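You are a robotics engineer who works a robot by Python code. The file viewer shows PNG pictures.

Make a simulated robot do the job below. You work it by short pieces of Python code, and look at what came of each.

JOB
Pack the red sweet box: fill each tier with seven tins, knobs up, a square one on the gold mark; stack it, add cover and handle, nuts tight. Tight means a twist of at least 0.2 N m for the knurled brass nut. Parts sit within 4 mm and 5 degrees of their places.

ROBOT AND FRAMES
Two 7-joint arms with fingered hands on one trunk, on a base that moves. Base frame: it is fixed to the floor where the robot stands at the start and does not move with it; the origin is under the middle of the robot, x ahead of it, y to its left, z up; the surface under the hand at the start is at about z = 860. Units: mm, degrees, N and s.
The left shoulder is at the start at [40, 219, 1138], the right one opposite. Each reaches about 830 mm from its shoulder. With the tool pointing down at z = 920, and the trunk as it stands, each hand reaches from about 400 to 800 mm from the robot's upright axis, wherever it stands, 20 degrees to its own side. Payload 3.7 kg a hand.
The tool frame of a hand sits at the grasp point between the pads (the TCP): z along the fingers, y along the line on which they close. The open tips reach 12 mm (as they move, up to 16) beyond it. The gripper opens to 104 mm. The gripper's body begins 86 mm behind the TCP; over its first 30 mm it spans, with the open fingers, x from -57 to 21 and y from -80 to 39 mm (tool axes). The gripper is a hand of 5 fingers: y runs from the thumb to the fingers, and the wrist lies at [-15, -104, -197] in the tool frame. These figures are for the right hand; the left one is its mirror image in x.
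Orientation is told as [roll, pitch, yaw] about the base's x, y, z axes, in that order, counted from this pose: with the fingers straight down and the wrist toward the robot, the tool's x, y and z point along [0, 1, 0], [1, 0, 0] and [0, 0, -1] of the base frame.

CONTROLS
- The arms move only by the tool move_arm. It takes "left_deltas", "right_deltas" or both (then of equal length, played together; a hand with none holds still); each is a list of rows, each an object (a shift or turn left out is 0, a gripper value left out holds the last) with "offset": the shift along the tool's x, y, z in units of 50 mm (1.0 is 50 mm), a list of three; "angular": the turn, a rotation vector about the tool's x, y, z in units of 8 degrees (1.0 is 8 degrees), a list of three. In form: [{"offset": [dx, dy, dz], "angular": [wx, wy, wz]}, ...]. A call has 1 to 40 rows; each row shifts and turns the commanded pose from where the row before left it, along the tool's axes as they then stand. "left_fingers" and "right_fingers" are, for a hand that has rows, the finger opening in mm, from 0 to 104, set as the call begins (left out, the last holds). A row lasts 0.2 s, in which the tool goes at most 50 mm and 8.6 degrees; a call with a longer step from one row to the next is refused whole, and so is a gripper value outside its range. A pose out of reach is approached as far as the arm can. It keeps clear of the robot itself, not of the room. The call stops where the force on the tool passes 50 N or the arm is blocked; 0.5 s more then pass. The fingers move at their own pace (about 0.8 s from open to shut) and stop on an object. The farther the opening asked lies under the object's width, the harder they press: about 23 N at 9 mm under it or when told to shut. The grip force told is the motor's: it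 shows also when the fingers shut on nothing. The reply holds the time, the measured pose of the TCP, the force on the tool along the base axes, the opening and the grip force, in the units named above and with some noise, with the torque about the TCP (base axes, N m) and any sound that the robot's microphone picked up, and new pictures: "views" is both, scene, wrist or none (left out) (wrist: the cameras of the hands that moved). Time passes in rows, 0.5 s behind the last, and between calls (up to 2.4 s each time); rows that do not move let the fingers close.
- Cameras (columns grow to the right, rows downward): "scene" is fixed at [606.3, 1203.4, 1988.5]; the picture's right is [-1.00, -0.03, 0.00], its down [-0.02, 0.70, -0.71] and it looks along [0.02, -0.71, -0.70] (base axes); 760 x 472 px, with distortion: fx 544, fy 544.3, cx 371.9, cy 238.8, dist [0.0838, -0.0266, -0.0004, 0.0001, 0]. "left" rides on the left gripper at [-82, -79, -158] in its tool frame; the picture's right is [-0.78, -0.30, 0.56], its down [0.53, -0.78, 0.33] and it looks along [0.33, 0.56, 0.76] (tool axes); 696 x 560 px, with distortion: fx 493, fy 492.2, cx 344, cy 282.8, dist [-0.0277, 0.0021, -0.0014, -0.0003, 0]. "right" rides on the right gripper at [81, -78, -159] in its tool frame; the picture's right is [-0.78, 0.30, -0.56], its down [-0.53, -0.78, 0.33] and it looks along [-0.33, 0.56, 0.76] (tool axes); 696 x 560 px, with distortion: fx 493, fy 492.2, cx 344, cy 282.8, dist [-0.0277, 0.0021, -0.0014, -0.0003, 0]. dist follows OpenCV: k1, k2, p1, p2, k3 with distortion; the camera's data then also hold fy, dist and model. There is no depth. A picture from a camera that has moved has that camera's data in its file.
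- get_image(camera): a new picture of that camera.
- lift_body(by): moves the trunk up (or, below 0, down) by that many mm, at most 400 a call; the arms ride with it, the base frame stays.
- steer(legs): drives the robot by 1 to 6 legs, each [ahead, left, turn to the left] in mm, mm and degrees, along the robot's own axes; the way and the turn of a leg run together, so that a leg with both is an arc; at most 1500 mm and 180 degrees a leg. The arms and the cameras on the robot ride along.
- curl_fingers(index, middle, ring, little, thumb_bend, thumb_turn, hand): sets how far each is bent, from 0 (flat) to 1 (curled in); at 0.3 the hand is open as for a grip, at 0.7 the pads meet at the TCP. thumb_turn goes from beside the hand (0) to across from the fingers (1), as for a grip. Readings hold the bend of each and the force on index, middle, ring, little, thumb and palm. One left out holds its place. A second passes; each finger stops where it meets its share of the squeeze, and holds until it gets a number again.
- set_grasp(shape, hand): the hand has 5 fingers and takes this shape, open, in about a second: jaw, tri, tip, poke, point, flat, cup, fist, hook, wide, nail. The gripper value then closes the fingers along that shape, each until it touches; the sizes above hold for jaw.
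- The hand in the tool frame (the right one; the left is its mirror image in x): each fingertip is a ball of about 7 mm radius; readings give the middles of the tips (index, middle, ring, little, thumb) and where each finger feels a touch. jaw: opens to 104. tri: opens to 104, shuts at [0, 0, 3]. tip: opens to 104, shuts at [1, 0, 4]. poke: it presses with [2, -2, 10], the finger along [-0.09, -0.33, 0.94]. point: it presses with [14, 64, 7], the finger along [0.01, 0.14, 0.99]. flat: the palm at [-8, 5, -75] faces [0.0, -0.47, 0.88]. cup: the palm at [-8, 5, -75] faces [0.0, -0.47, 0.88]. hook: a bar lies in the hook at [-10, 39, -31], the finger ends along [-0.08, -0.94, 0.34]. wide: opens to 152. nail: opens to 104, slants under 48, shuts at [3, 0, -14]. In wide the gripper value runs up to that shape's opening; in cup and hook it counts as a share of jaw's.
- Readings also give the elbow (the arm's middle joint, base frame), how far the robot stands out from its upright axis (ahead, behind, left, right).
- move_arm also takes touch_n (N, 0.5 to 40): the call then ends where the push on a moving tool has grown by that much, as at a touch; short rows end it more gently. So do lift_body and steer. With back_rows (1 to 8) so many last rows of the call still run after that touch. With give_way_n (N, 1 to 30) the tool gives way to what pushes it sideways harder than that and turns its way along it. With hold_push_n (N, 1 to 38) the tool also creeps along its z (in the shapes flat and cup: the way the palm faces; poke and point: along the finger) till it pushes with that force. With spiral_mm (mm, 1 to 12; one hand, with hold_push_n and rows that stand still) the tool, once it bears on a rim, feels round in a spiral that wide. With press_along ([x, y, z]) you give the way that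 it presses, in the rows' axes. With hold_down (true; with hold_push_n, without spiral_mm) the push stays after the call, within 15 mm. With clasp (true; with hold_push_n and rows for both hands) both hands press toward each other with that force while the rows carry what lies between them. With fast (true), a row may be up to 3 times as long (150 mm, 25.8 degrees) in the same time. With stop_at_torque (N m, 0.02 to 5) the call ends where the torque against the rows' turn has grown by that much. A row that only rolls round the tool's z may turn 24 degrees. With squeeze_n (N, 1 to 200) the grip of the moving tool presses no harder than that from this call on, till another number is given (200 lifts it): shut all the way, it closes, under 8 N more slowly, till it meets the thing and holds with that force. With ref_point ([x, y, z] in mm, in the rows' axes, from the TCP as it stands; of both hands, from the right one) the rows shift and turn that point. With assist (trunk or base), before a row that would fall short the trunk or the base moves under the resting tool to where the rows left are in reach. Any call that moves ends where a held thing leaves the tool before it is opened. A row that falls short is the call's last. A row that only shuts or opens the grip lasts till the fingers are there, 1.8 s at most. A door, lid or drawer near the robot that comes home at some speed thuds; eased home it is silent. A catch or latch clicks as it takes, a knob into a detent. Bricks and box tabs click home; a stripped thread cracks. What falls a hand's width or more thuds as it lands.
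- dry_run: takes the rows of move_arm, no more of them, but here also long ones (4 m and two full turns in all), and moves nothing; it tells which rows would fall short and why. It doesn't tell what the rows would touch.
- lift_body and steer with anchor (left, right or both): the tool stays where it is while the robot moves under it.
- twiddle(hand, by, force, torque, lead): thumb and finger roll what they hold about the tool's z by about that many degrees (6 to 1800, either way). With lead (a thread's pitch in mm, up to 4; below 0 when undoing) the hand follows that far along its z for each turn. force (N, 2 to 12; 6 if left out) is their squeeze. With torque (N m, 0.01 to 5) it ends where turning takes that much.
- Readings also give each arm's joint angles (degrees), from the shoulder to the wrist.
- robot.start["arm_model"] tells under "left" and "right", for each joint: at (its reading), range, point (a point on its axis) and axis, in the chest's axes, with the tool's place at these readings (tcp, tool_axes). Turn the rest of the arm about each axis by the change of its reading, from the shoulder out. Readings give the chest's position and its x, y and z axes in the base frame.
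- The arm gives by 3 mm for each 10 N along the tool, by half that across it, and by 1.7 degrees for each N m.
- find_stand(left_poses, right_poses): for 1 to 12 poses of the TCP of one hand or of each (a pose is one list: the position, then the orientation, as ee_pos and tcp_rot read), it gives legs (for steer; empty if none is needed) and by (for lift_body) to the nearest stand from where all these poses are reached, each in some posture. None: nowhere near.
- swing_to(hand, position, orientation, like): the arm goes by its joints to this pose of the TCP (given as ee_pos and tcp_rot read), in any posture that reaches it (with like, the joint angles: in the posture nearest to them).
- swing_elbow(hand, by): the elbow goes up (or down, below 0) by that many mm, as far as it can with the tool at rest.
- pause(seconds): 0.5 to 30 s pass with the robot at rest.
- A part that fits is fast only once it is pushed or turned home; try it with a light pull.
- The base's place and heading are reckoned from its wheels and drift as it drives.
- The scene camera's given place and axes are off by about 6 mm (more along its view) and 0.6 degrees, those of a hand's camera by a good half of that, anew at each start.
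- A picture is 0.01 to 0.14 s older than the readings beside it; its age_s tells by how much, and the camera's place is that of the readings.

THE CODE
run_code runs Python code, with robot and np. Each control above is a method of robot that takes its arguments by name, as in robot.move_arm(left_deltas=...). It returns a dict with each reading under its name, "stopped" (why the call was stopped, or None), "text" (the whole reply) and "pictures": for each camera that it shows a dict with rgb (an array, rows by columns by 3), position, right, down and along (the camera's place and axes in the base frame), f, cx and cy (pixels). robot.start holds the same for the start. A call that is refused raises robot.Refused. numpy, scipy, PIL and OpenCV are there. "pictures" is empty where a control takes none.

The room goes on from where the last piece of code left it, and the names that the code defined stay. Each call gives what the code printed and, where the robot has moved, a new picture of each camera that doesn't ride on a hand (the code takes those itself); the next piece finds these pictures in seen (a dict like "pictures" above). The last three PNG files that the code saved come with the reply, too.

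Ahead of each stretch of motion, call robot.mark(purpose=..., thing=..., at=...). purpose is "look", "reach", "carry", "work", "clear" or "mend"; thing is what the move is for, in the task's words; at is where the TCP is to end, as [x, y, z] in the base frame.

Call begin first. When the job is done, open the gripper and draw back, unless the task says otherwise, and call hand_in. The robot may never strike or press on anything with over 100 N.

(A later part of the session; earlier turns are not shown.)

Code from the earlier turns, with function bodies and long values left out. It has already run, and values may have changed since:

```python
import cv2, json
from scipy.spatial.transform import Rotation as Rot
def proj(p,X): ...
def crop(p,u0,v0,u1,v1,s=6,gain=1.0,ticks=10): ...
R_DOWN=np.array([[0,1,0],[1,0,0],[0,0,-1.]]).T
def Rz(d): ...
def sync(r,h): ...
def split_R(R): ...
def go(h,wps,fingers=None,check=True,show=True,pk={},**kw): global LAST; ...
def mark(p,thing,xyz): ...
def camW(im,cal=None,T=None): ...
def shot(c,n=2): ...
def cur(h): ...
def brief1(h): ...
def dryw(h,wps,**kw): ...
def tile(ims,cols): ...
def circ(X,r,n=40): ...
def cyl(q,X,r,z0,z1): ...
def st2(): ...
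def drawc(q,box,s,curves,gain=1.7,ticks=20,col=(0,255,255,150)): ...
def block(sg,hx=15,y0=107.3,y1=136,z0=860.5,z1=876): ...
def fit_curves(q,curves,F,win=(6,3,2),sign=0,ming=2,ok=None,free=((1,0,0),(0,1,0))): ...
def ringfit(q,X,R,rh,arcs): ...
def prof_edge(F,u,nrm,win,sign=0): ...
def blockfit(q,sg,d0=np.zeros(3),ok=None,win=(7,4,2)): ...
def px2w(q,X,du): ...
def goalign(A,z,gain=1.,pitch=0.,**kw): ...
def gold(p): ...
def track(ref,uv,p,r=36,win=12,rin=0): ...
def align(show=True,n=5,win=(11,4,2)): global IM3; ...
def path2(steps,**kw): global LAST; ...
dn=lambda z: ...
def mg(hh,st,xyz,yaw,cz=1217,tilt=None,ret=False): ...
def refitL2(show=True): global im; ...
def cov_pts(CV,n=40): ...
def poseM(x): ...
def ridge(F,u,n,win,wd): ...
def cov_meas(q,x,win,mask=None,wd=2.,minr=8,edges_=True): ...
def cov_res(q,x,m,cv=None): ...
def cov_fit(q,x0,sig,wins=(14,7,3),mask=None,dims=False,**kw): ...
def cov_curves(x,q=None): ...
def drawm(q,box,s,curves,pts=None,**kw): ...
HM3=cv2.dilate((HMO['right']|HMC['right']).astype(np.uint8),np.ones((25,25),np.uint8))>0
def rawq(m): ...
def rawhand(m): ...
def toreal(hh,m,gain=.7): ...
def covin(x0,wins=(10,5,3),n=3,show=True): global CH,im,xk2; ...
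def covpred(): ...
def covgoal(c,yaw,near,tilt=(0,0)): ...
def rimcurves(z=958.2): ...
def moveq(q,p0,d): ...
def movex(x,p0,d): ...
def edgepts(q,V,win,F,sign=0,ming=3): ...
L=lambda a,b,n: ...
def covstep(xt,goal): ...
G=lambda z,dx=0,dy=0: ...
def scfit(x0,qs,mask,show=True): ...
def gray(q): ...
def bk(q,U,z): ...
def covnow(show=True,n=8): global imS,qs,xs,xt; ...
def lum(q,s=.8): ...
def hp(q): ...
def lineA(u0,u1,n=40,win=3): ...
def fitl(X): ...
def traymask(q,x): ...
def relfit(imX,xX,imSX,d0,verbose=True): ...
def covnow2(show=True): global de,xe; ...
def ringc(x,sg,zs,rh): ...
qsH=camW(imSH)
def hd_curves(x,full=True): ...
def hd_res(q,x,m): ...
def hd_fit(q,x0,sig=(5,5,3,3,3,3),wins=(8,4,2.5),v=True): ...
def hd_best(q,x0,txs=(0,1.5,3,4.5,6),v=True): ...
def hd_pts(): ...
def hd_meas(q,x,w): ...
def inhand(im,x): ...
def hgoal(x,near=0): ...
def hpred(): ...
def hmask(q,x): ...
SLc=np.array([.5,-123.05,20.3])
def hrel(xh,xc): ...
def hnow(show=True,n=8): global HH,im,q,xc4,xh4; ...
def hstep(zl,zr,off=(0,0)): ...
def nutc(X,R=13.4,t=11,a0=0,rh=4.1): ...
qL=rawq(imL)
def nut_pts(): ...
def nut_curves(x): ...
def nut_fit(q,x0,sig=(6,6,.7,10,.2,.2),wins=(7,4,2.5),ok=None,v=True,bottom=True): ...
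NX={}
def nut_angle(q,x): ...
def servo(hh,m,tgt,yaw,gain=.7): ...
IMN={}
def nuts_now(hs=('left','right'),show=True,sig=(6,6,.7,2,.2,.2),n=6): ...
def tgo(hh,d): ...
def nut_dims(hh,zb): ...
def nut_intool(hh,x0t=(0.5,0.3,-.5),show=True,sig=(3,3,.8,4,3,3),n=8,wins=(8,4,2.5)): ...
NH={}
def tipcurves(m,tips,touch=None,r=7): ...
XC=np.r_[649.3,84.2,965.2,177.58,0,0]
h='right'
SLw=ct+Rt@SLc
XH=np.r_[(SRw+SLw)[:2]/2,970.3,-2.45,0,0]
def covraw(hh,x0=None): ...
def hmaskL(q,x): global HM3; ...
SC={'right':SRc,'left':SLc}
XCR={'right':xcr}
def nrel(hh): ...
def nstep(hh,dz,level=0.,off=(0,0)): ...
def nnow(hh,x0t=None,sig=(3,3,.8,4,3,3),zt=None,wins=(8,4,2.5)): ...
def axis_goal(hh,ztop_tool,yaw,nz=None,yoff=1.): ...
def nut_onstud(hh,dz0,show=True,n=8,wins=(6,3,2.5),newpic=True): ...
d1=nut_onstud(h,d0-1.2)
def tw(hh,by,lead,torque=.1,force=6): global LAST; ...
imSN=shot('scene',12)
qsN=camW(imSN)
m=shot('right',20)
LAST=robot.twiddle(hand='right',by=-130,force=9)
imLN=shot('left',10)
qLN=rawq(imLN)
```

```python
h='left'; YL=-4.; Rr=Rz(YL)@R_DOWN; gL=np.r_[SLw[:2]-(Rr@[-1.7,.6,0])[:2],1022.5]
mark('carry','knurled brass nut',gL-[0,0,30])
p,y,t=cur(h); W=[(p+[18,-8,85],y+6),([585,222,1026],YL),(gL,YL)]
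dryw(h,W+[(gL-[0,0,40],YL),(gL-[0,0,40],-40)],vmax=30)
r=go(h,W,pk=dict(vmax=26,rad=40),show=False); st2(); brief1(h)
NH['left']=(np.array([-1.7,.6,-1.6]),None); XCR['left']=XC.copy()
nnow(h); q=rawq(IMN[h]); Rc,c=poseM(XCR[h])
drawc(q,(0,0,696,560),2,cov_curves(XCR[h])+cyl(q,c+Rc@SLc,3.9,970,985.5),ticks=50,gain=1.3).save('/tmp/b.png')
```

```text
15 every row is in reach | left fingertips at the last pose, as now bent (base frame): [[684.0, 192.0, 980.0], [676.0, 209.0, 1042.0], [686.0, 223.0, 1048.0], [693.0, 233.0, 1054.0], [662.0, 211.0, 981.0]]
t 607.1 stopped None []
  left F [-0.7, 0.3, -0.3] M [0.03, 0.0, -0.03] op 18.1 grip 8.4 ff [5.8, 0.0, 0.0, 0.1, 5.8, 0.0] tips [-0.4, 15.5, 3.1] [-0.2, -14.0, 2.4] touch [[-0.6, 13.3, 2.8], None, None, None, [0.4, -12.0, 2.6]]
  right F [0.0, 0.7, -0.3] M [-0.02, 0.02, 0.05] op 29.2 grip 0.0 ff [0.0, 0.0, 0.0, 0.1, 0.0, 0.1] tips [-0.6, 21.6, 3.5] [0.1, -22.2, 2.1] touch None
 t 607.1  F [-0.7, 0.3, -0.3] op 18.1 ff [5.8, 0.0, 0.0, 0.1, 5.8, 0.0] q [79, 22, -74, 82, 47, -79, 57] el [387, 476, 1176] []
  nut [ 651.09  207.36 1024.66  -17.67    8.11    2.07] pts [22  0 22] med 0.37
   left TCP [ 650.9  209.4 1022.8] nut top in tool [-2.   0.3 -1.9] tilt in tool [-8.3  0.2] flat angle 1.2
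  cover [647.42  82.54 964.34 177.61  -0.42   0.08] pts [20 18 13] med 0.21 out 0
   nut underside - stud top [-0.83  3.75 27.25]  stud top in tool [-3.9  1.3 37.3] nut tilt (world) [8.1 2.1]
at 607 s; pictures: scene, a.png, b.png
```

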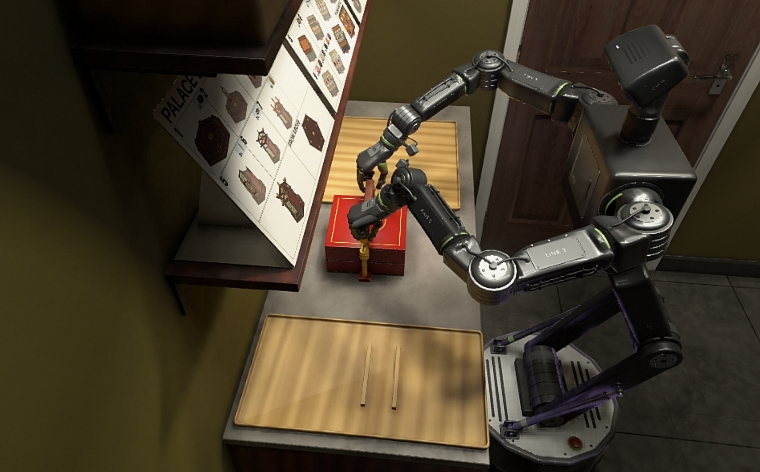

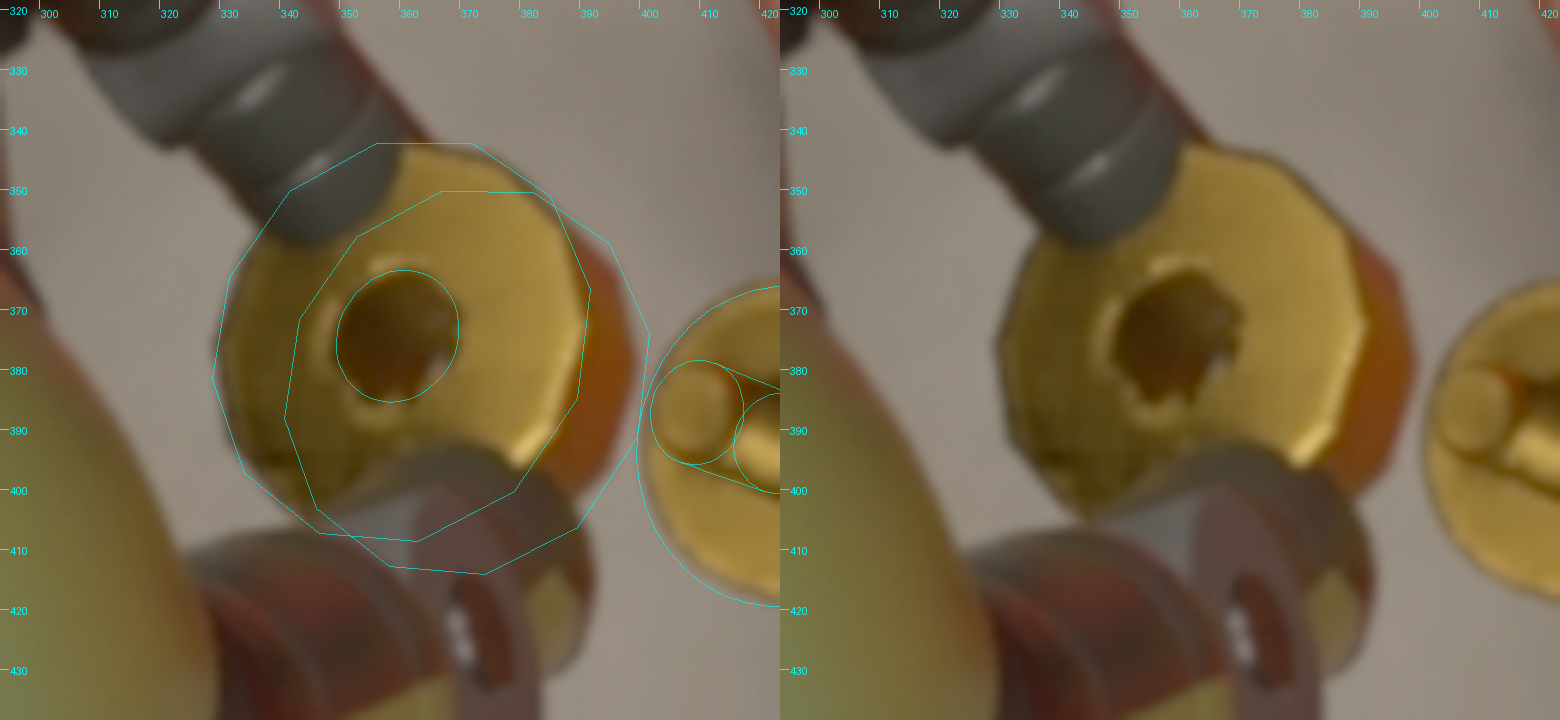

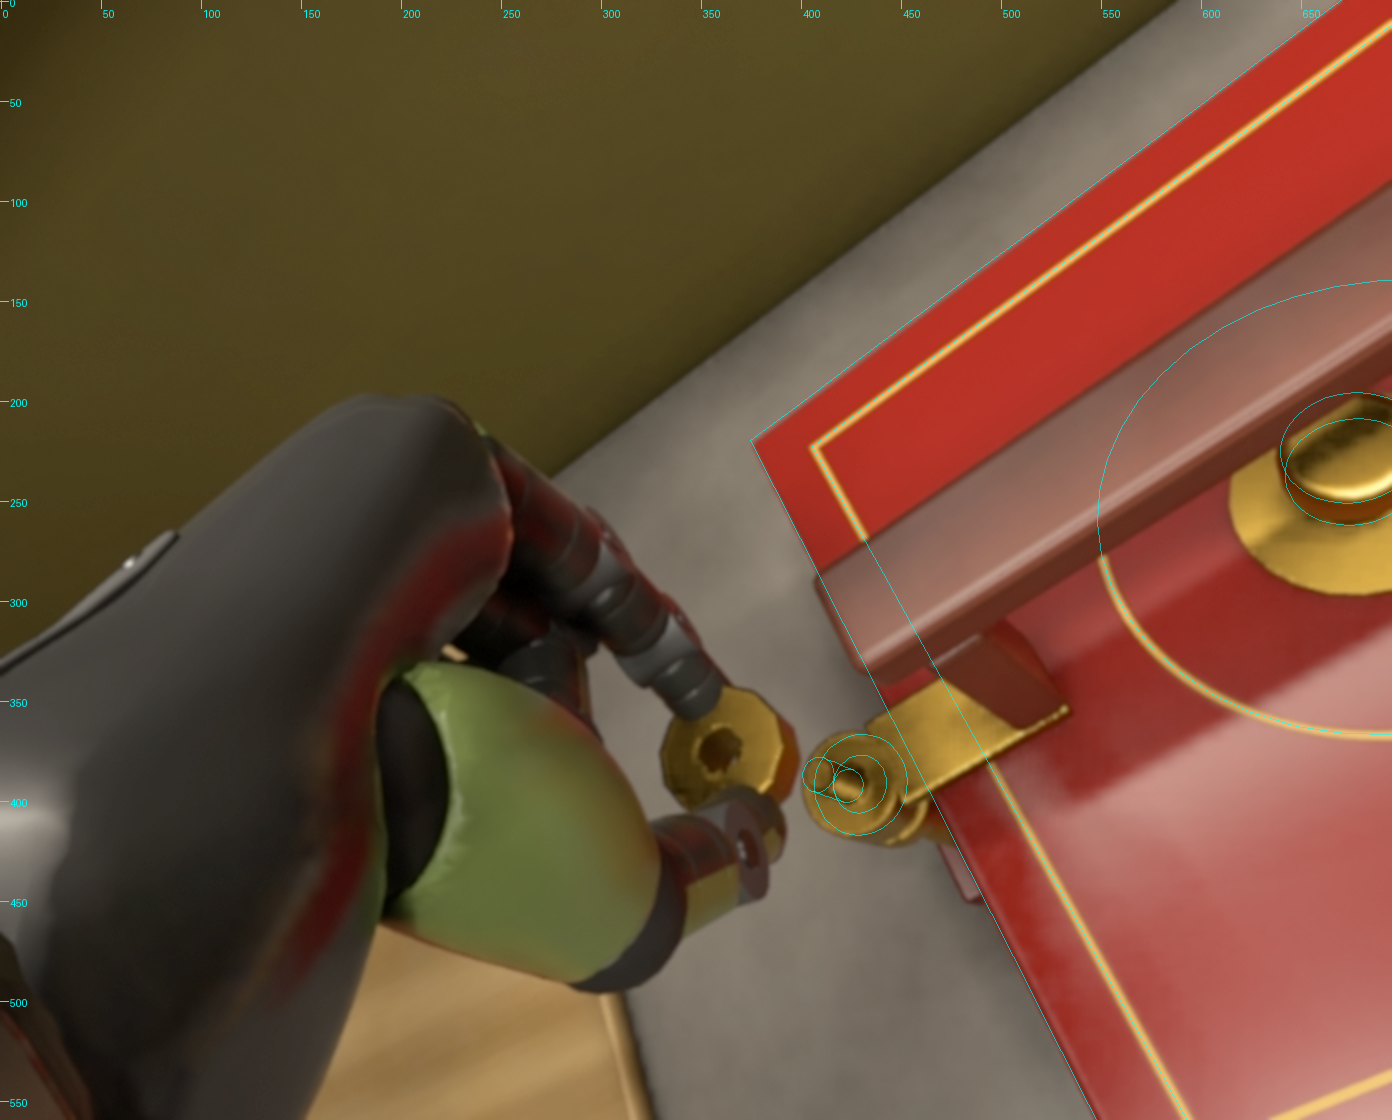

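```python
def nut_free(hh,x0t,a0,t0=(0,0),sig=(3,3,.8,5,8,8),wins=(5,3,2.5),newpic=True,n=10):
    if newpic: IMN[hh]=shot(hh,n)
    m=IMN[hh]; qq=rawq(m); p,R=rawhand(m); tp=LAST[hh+'_fingertips']; ut=proj(qq,np.array([p+R@np.array(tp[i],float) for i in(0,4)]))
    ok=lambda u,P,K:(np.linalg.norm(u-ut[0],axis=1)>19)&(np.linalg.norm(u-ut[1],axis=1)>25)&(u[:,1]<ut[1,1]-14)
    x0=np.r_[p+R@np.array(x0t,float),a0,t0]; x,u=nut_fit(qq,x0,sig=sig,ok=ok,wins=wins,v=False); x0[:2]=x[:2]; x0[3:]=x[3:]; x,u=nut_fit(qq,x0,sig=sig,ok=ok,wins=(2.5,2)); Rn,c=poseM(x); NX[hh]=x; NH[hh]=(R.T@(c-p),R.T@Rn)
    print('  ',hh,'nut top in tool',NH[hh][0].round(1),'tilt in tool',np.degrees(NH[hh][1][:2,2]).round(1),'normal (world, deg)',np.degrees(Rn[:2,2]).round(1))
    u0=proj(qq,c[None])[0].astype(int); return drawm(qq,(u0[0]-55,u0[1]-55,u0[0]+65,u0[1]+55),6,nut_curves(x),u,ticks=10,gain=1.5)
IMN[h]=shot(h,20)
T=[nut_free(h,[-2,.4,-1.6],a0,t0,newpic=False) for a0,t0 in((-28,(7,3)),(-28,(0,0)))]
tile(T,2).save('/tmp/a.png'); print(nrel(h))
```

```text
nut [ 651.38  207.55 1024.25  -27.5     7.11    6.19] pts [15  0 20] med 0.35
   left nut top in tool [-1.8  0.6 -1.4] tilt in tool [-8.9  2.9] normal (world, deg) [ 2.2 -9.1]
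  nut [ 651.19  207.49 1024.4   -28.46    7.25    4.22] pts [15  0 19] med 0.33
   left nut top in tool [-1.8  0.4 -1.6] tilt in tool [-8.3  0.9] normal (world, deg) [ 0.3 -8.4]
[-0.88296132  3.88620757 26.99815149]
at 607 s; pictures: a.png
```

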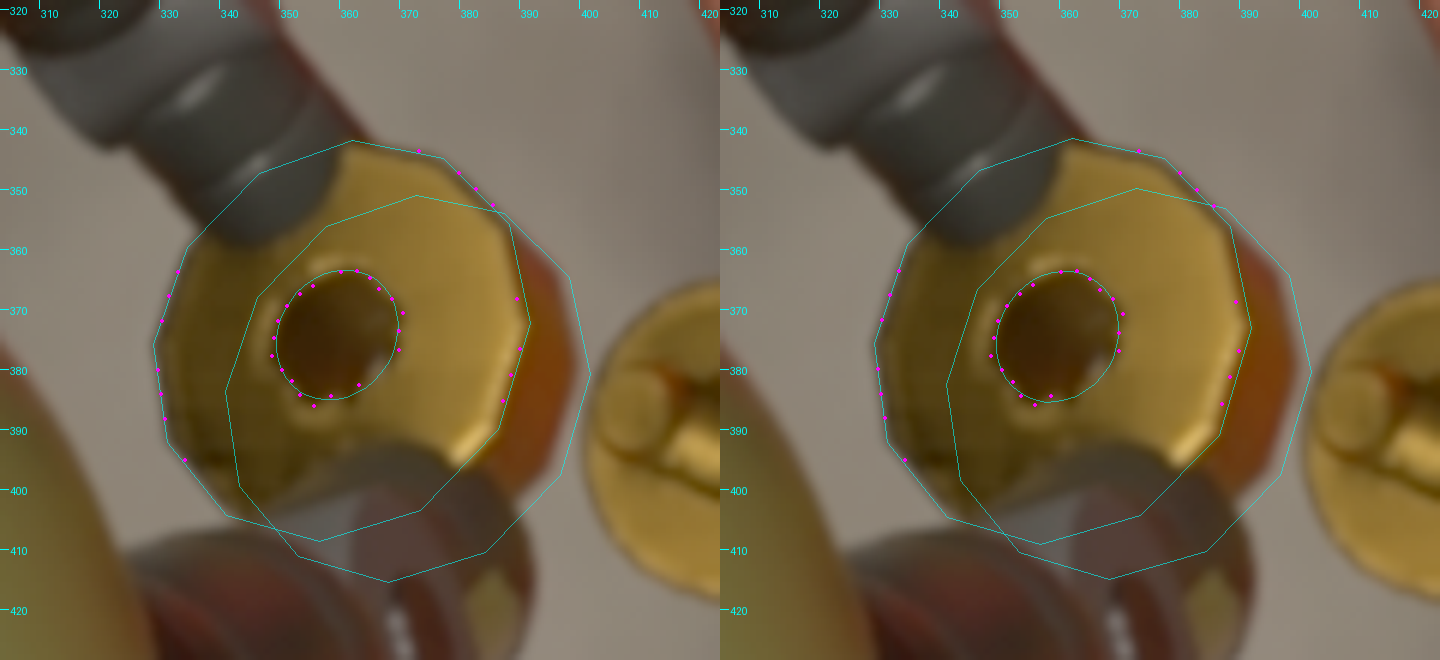

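```python
g0=nstep(h,13,.8); g=nstep(h,2.8,1.1); print(g)
r=go(h,[g0,g],pk=dict(vmax=7,wmax=3,rad=4),show=False); brief1(h); print(LAST['left_fingertips'],LAST.get('left_touch'))
def nnow2(hh,sig=(3,3,.6,4,5,5)):
    IMN[hh]=shot(hh,14); p,R=rawhand(IMN[hh]); Rn=R@NH[hh][1]; a0=np.degrees(np.arctan2(Rn[1,0],Rn[0,0])); t0=np.degrees(Rot.from_matrix(Rz(-a0)@Rn).as_rotvec())[:2]
    a=nut_free(hh,np.r_[NH[hh][0][:2],-1.6],a0,t0,sig=sig,newpic=False); XCR[hh],_=covraw(hh,XCR[hh]); Rc,c=poseM(XCR[hh]); S=c+Rc@SC[hh]; qq=rawq(IMN[hh])
    print('   nut underside - stud top',nrel(hh).round(2),' stud top in tool',(R.T@(S-p)).round(1))
    u0=proj(qq,NX[hh][None,:3])[0].astype(int); b=(u0[0]-55,u0[1]-55,u0[0]+75,u0[1]+60)
    tile([drawc(qq,b,6,cyl(qq,S,3.9,S[2]-14.5,S[2]-1)+[circ(S-[0,0,14.5],12.55)]+nut_curves(NX[hh]),ticks=10,gain=1.5),crop(qq,*b,6,1.5,ticks=10)],2).save('/tmp/a.png')
nnow2(h)
```

```text
(array([654.34921846, 206.65176672, 998.14921   ]), np.float64(-3.9999999999999893), array([-9.14712083, -0.92037641,  0.        ]))
 t 608.4  F [1.5, 0.6, 5.0] op 18.2 ff [7.1, 0.1, 0.0, 0.0, 6.3, 0.1] q [74, 25, -71, 84, 47, -70, 59] el [372, 493, 1151] []
[[-0.4, 15.5, 3.1], [8.4, -2.3, -58.8], [25.0, -3.6, -64.8], [36.9, -4.8, -71.0], [-0.2, -14.0, 2.4]] [[-0.3, 14.5, 2.1], None, None, None, [0.3, -11.0, 2.5]]
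  nut [654.81 206.44 999.89 -26.09  -1.64   7.47] pts [15  2 17] med 0.31
   left nut top in tool [-1.1  1.7 -1.4] tilt in tool [-10.3   8.6] normal (world, deg) [ 7.4 -1.8]
  cover [646.81  82.88 966.44 178.05  -0.61  -0.19] pts [14 20 10] med 0.3 out 1
   nut underside - stud top [ 2.69  1.17 -0.06]  stud top in tool [-0.3 -2.7 10.4]
at 608 s; pictures: scene, a.png
```

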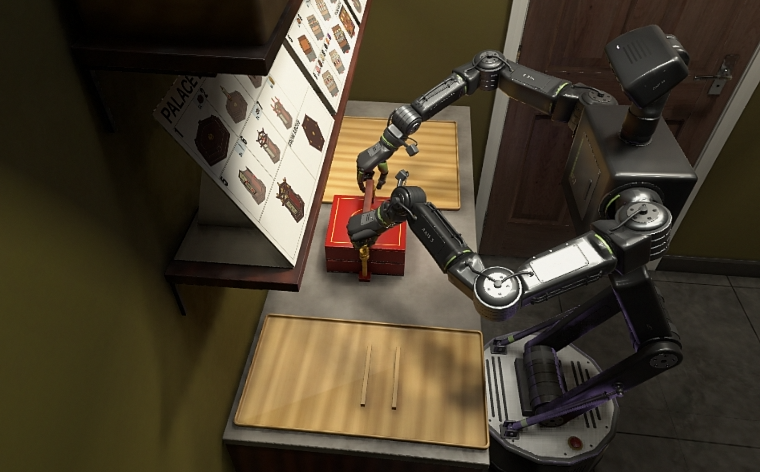

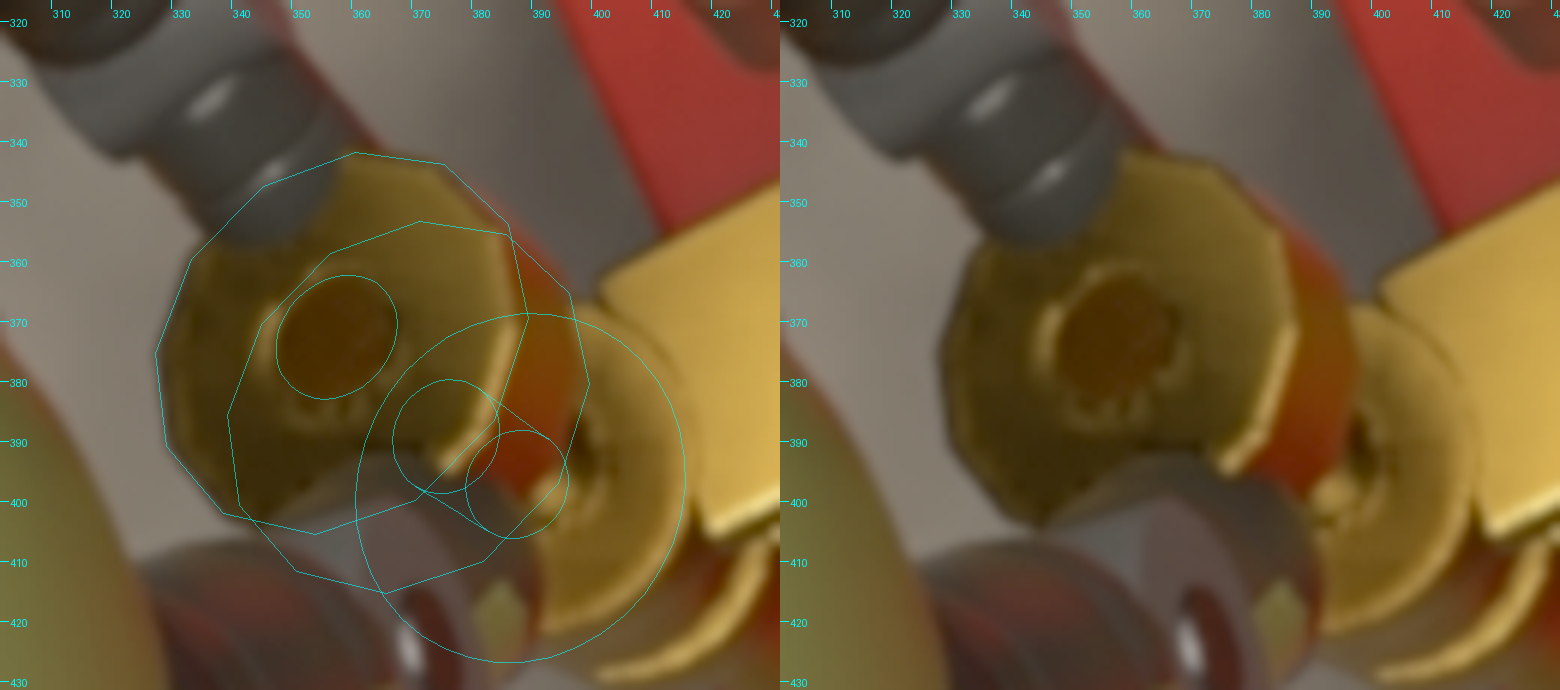

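```python
q=rawq(IMN[h]); mk=hmaskL(q,XH+np.r_[(XCR[h]-XC)[:3],0,0,0]); x_,m_=cov_fit(q,XCR[h],np.array([6,6,4,2,.25,.25]),wins=(8,4,2.5),mask=mk)
I=drawm(q,(0,0,696,560),2,cov_curves(x_)+hd_curves(XH+np.r_[(x_-XC)[:3],0,0,0]),m_['u'],ticks=50,gain=1.3); I.save('/tmp/a.png')
print(rawhand(IMN[h])[0],split_R(rawhand(IMN[h])[1]),cur(h),LAST['left_moment'],LAST['right_force'],LAST['right_finger forces'])
imS=shot('scene',12); crop(camW(imS),330,200,410,290,10,1.5,ticks=10).save('/tmp/b.png')
```

```text
cover [646.81  82.87 966.16 178.06  -0.79  -0.45] pts [14 20 10] med 0.29 out 0
[653.19559341 207.45802393 998.31088471] (np.float64(-3.9826666369100434), array([-9.16967623, -1.05953682, -0.        ])) (array([654.34921846, 206.65176672, 998.14921   ]), np.float64(-3.9999999999999893), array([-9.14712083, -0.92037641,  0.        ])) [-0.02, 0.01, -0.01] [-0.3, 0.0, 0.4] [0.1, 0.1, 0.0, 0.0, 0.1, 0.0]
at 608 s; pictures: a.png, b.png
```

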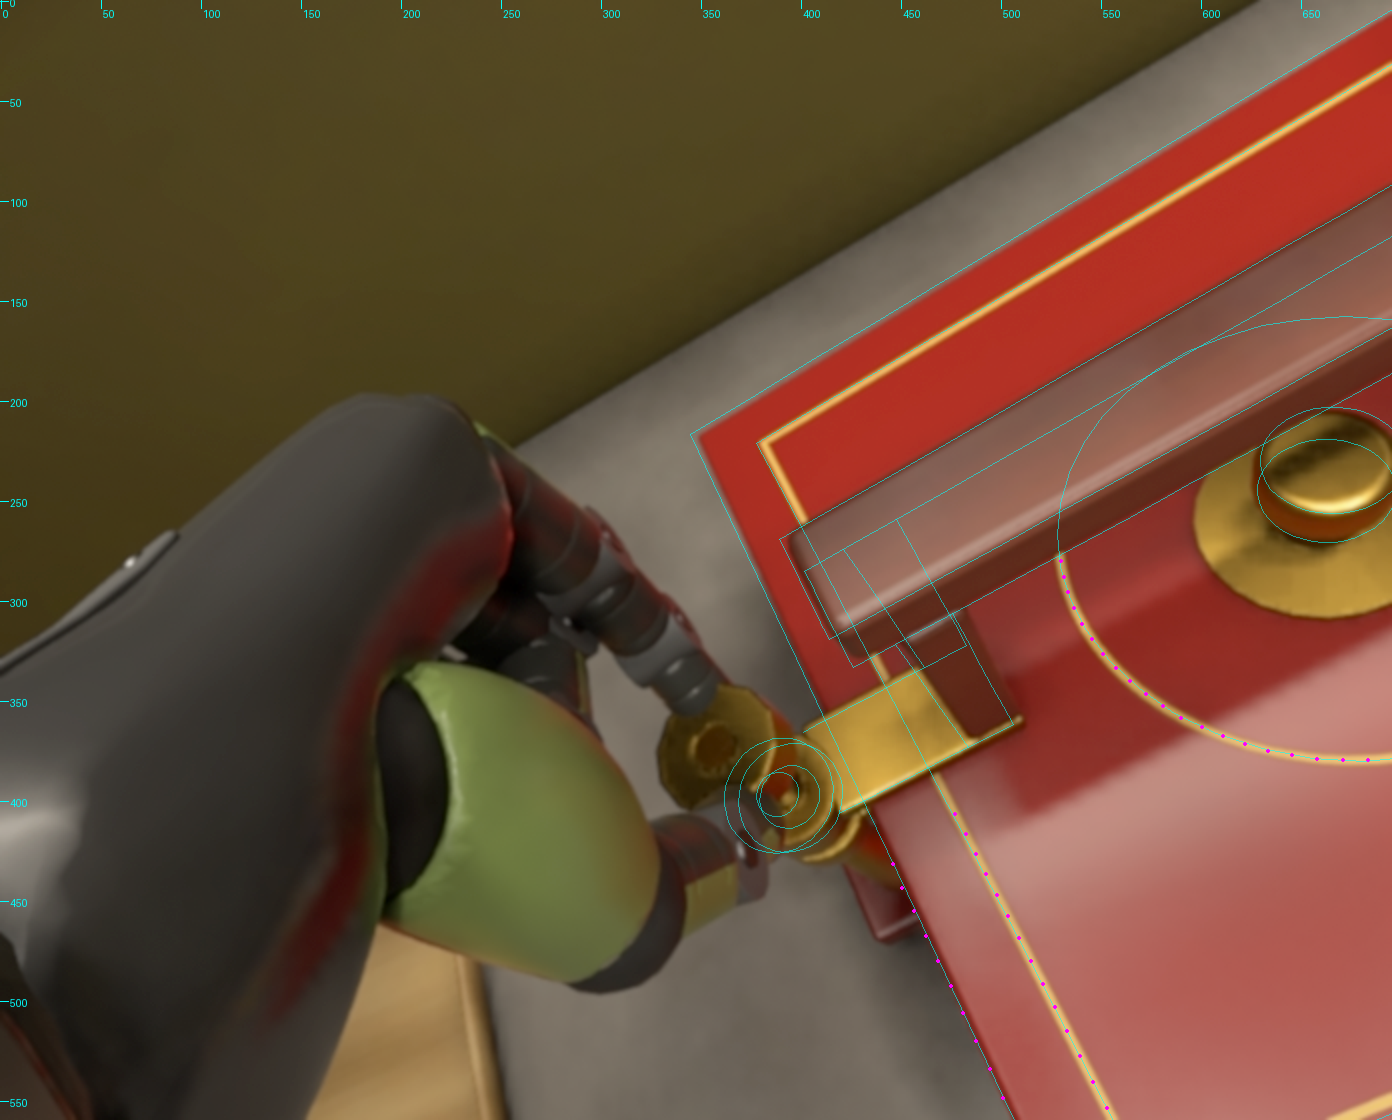

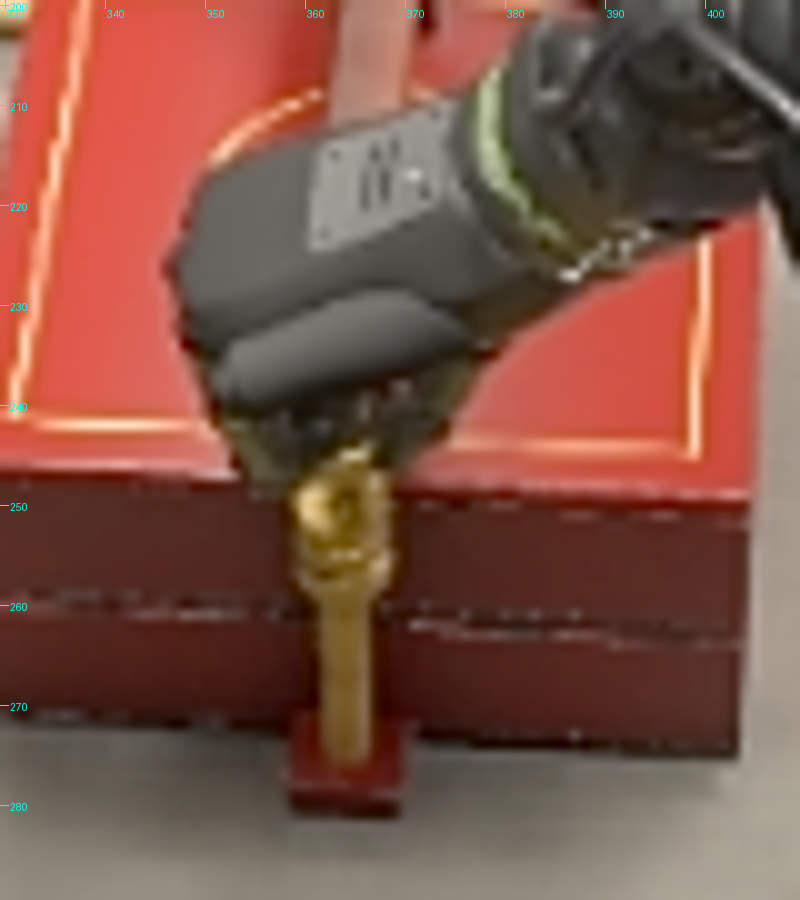

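```python
def hmask(q,x):
    m=HM3.astype(np.uint8).copy(); R,c=poseM(x)
    def hull(V):
        X=np.array(V)@R.T+c; d=X-q['position']; cs=(d@q['along'])/np.linalg.norm(d,axis=1)
        if cs.min()>.55: cv2.fillConvexPoly(m,cv2.convexHull(proj(q,X).astype(np.int32)),1)
    box=lambda x0,y0,y1,z0,z1:[[sx*x0,yy,zz] for sx in(1,-1) for yy in(y0,y1) for zz in(z0,z1)]
    for y0 in np.arange(-92,92,11.5): hull(box(11.5,y0,y0+11.5,55,71))
    for sg in(1,-1): hull(box(12,sg*70,sg*84,-5,60)); hull(box(13.5,sg*70,sg*138,-5,0))
    return cv2.dilate(m,np.ones((5,5),np.uint8))>0
XCR[h]=XC+[-1.5,-1.5,0,0,0,0]
XCR[h],m_=covraw(h,XCR[h]); Rc,c=poseM(XCR[h]); S=c+Rc@SLc; p,R=rawhand(IMN[h]); print(nrel(h).round(2),'stud top in tool',(R.T@(S-p)).round(1))
drawm(q,(300,0,696,560),2,cov_curves(XCR[h]),m_['u'],ticks=50,gain=1.3).save('/tmp/b.png')
b=(315,330,435,440)
tile([drawc(q,b,6,cyl(q,S,3.9,S[2]-14.5,S[2]-1)+[circ(S-[0,0,14.5],12.55),circ(S-[0,0,14.5],4.85)]+nut_curves(NX[h]),ticks=10,gain=1.5),crop(q,*b,6,1.5,ticks=10)],2).save('/tmp/a.png')
```

```text
cover [647.76  82.55 963.9  177.54  -0.01  -0.51] pts [59 19 48] med 0.38 out 6
[0.53 1.32 3.78] stud top in tool [ 0.3 -0.6 14.2]
at 608 s; pictures: b.png, a.png
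```

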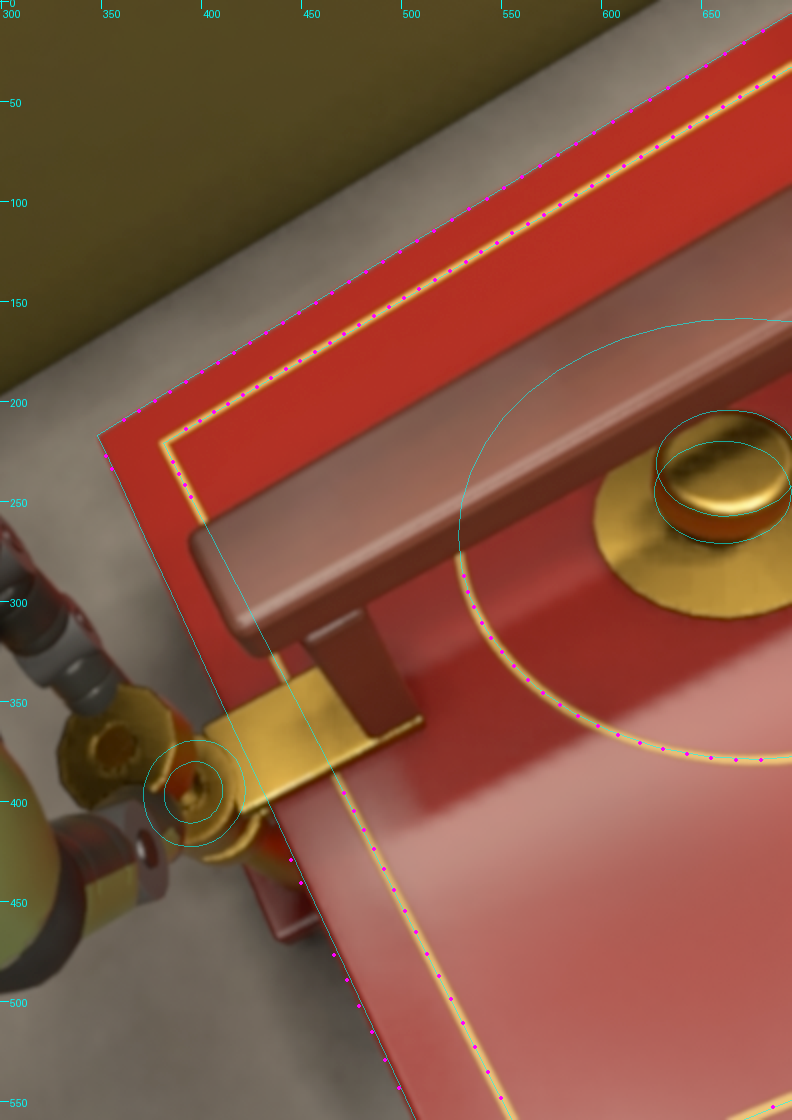

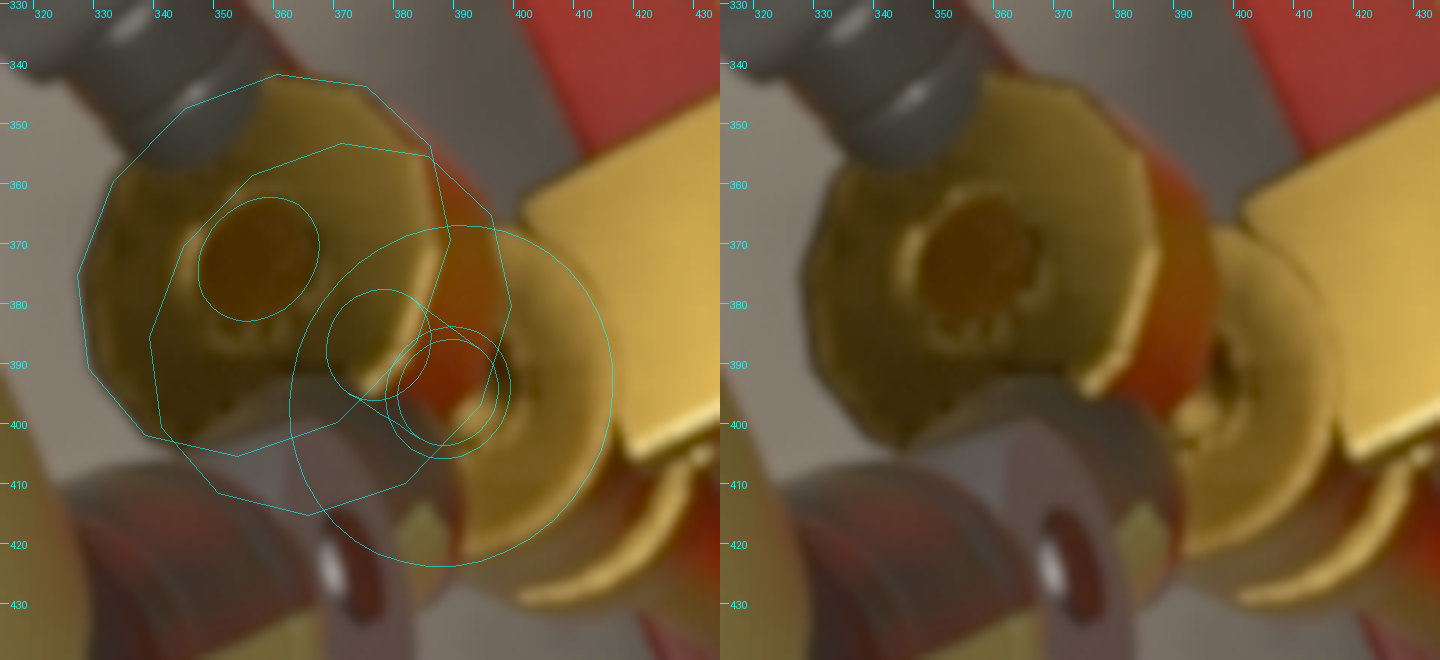

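```python
imT=IMN[h]; XT=XCR[h].copy()
p,y,t=cur(h)
r=go(h,[(p+[0,0,2.6],y,t),(p+[-1.8,-1.8,3.6],y,t)],pk=dict(vmax=2,rad=.8,ease=False),show=False); brief1(h); print(LAST['left_fingertips'],LAST.get('left_touch'))
IMN[h]=shot(h,25); XCR[h],_=covraw(h,XCR[h]); q=rawq(IMN[h]); p,R=rawhand(IMN[h]); Rc,c=poseM(XCR[h]); print('stud top in tool',(R.T@(c+Rc@SLc-p)).round(1))
tile([crop(q,320,335,405,415,9,1.6,ticks=5),crop(rawq(imT),320,335,405,415,9,1.6,ticks=5),crop(qL,372,350,457,430,9,1.6,ticks=5)],2).save('/tmp/a.png')
```

```text
t 609.2  F [1.2, -0.8, 0.0] op 18.2 ff [6.1, 0.0, 0.1, 0.0, 6.1, 0.0] q [74, 25, -71, 85, 47, -71, 59] el [372, 493, 1151] []
[[-0.4, 15.5, 3.1], [8.4, -2.3, -58.8], [25.0, -3.6, -64.8], [36.9, -4.8, -71.0], [-0.2, -14.0, 2.4]] [[-0.8, 13.3, 2.6], None, None, None, [0.0, -11.9, 2.4]]
  cover [647.82  82.7  965.83 177.57  -0.07  -0.49] pts [59 19 48] med 0.37 out 4
stud top in tool [ 1.4  0.8 13.8]
at 609 s; pictures: scene, a.png
```

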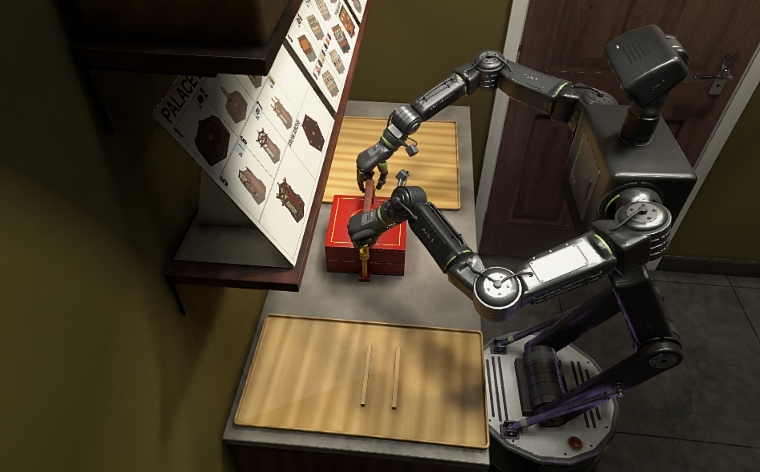

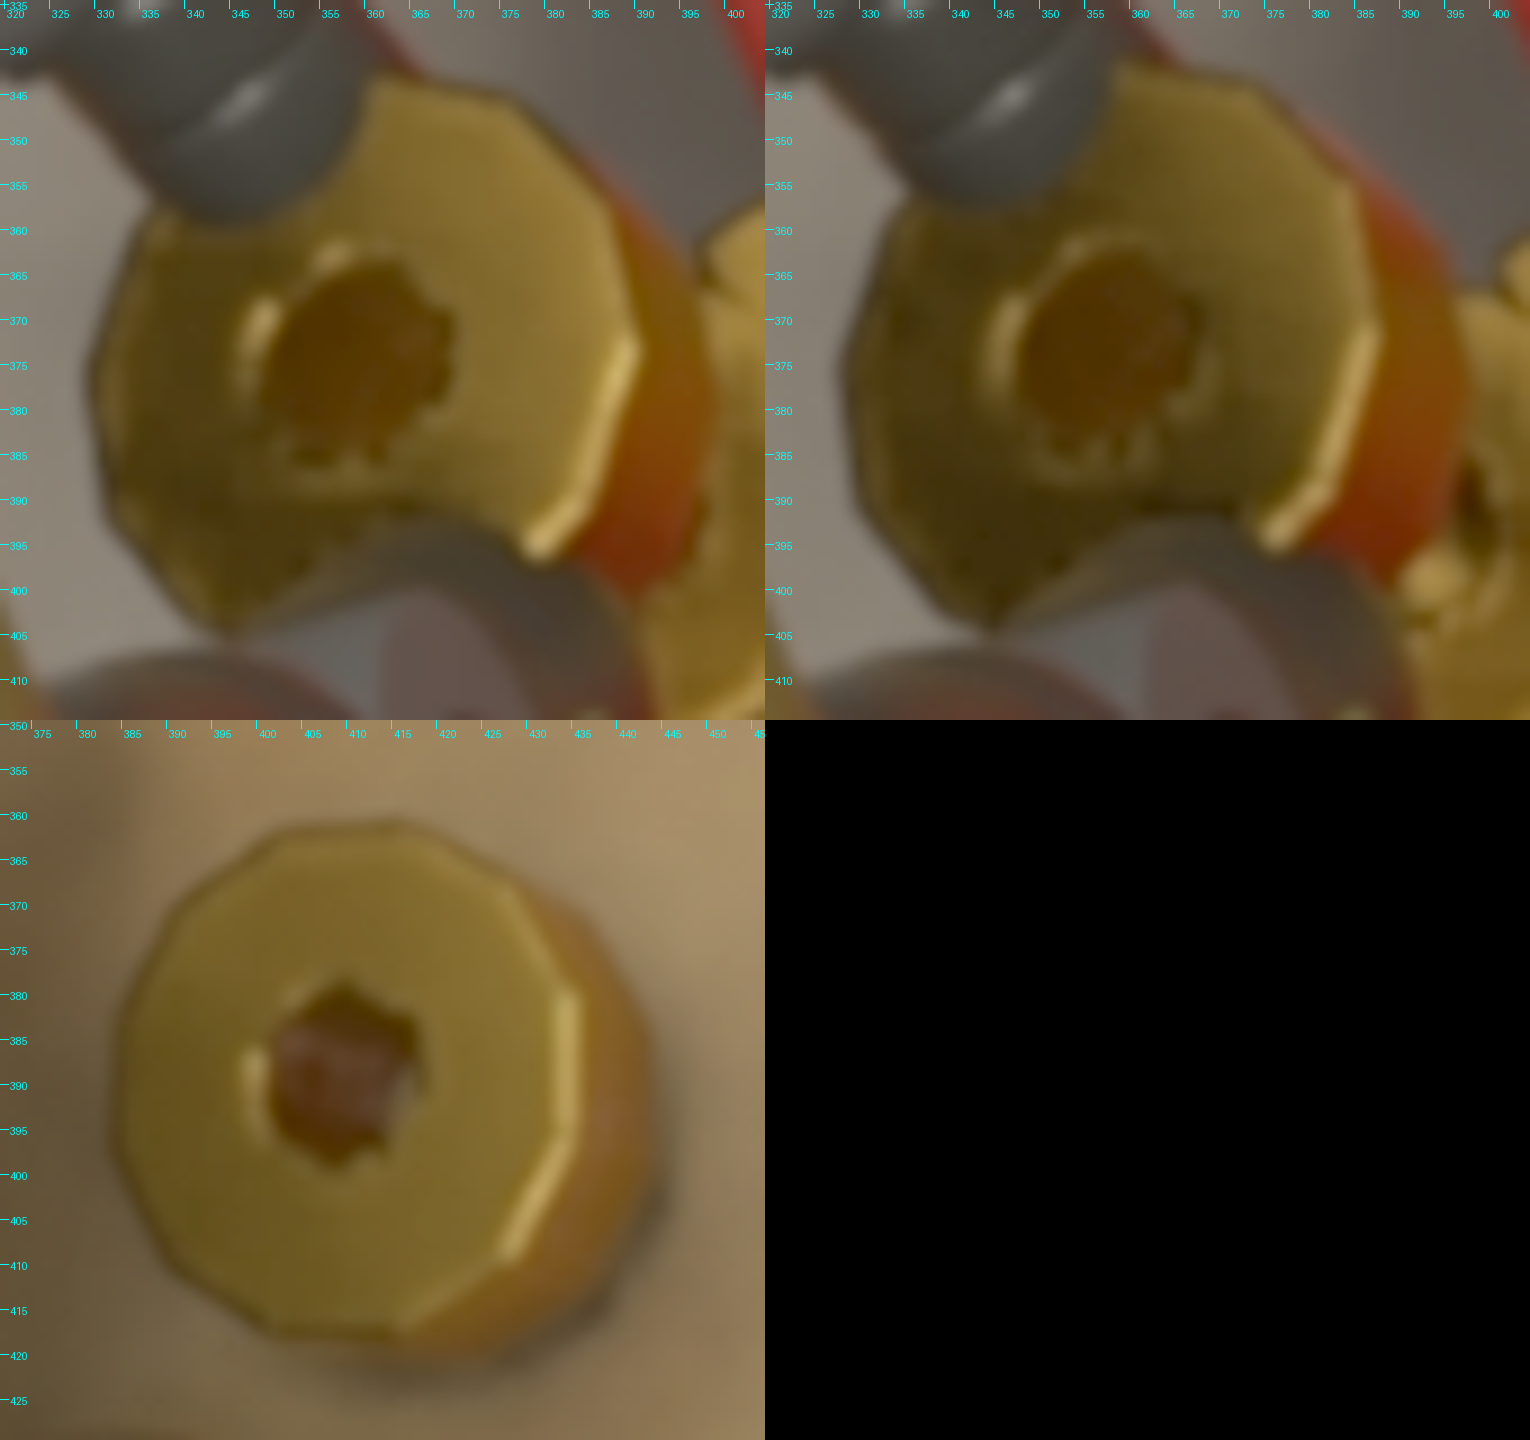

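```python
def covL(m,x0,tl=.12,v=True):
    qq=rawq(m); mk=hmaskL(qq,XH+np.r_[(x0-XC)[:3],0,0,0]); x,mm=cov_fit(qq,np.r_[x0[:3],177.58,0,0],np.array([6,6,4,.5,tl,tl]),wins=(8,4,2.5),mask=mk,edges_=False); p,R=rawhand(m); Rc,c=poseM(x)
    if v: print('    TCP',p.round(1),'stud top in tool',(R.T@(c+Rc@SLc-p)).round(2))
    return x,mm
for tl in(.12,1.):
    xa,ma=covL(imT,XT,tl); xb,mb=covL(IMN[h],XCR[h],tl)
r_=cov_res(q,xb,mb); print(r_.round(1))
```

```text
cover [647.8   82.48 963.49 177.5    0.02  -0.09] pts [59 18  0] med 0.02 out 0
    TCP [653.2 207.5 998.3] stud top in tool [ 0.3  -0.61 14.7 ]
  cover [647.91  82.63 965.33 177.53  -0.02  -0.05] pts [58 19  0] med 0.01 out 0
    TCP [ 651.7  206.5 1000.1] stud top in tool [ 1.44  0.85 14.4 ]
  cover [647.79  82.48 963.57 177.49   0.04  -0.13] pts [59 18  0] med 0.01 out 0
    TCP [653.2 207.5 998.3] stud top in tool [ 0.3  -0.6  14.66]
  cover [647.9   82.63 965.36 177.53  -0.02  -0.07] pts [58 19  0] med 0.02 out 0
    TCP [ 651.7  206.5 1000.1] stud top in tool [ 1.43  0.84 14.35]
[ 0.  -0.   0.  -0.  -0.   0.   0.  -0.  -0.   0.   0.  -0.  -0.  -0.
 -0.   0.  -0.   0.   0.   0.   0.  -0.   0.  -0.  -0.   0.   0.   0.
  0.   0.   0.   0.   0.  -0.  -0.  -0.  -0.   0.   0.  -0.  -0.1 -0.
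  0.   0.   0.   0.  -0.  -0.  -0.1  0.   0.  -0.   0.  -0.   0.   0.
 -0.   0.1  0.  -0.   0.  -0.  -0.  -0.   0.  -0.  -0.   0.   0.2  0.1
 -0.  -0.1 -0.1 -0.1 -0.  -0.  -0.1]
at 609 s; pictures: none, as the robot has not moved
```

```python
XCR[h]=xb; imU=IMN[h]
p,y,t=cur(h)
r=go(h,[(p+[0,0,-4],y,t)],pk=dict(vmax=.9,ease=False),show=False,touch_n=1.8); brief1(h); print(LAST['left_fingertips'],LAST.get('left_touch'))
def lookL():
    global q
    IMN[h]=shot(h,20); XCR[h],_=covL(IMN[h],XCR[h]); q=rawq(IMN[h]); Rc,c=poseM(XCR[h]); S=c+Rc@SLc; b=(315,330,425,430)
    tile([drawc(q,b,7,[circ(S,3),circ(S-[0,0,1],3.9),circ(S-[0,0,14.5],12.55)],ticks=10,gain=1.5),crop(q,*b,7,1.7,ticks=10)],2).save('/tmp/a.png')
lookL()
```

```text
t 610.5  F [-0.5, -0.3, -0.6] op 18.2 ff [6.3, 0.1, 0.0, 0.1, 6.0, 0.0] q [73, 25, -71, 85, 47, -71, 59] el [370, 496, 1148] []
[[-0.4, 15.5, 3.1], [8.4, -2.3, -58.8], [25.0, -3.6, -64.8], [36.9, -4.8, -71.0], [-0.2, -14.0, 2.4]] [[-0.6, 13.0, 3.2], None, None, None, [0.1, -12.4, 2.0]]
  cover [647.29  81.52 965.32 177.46  -0.03  -0.11] pts [60 20  0] med 0.02 out 0
    TCP [650.5 205.6 997.4] stud top in tool [ 0.83  1.65 11.7 ]
at 611 s; pictures: scene, a.png
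```

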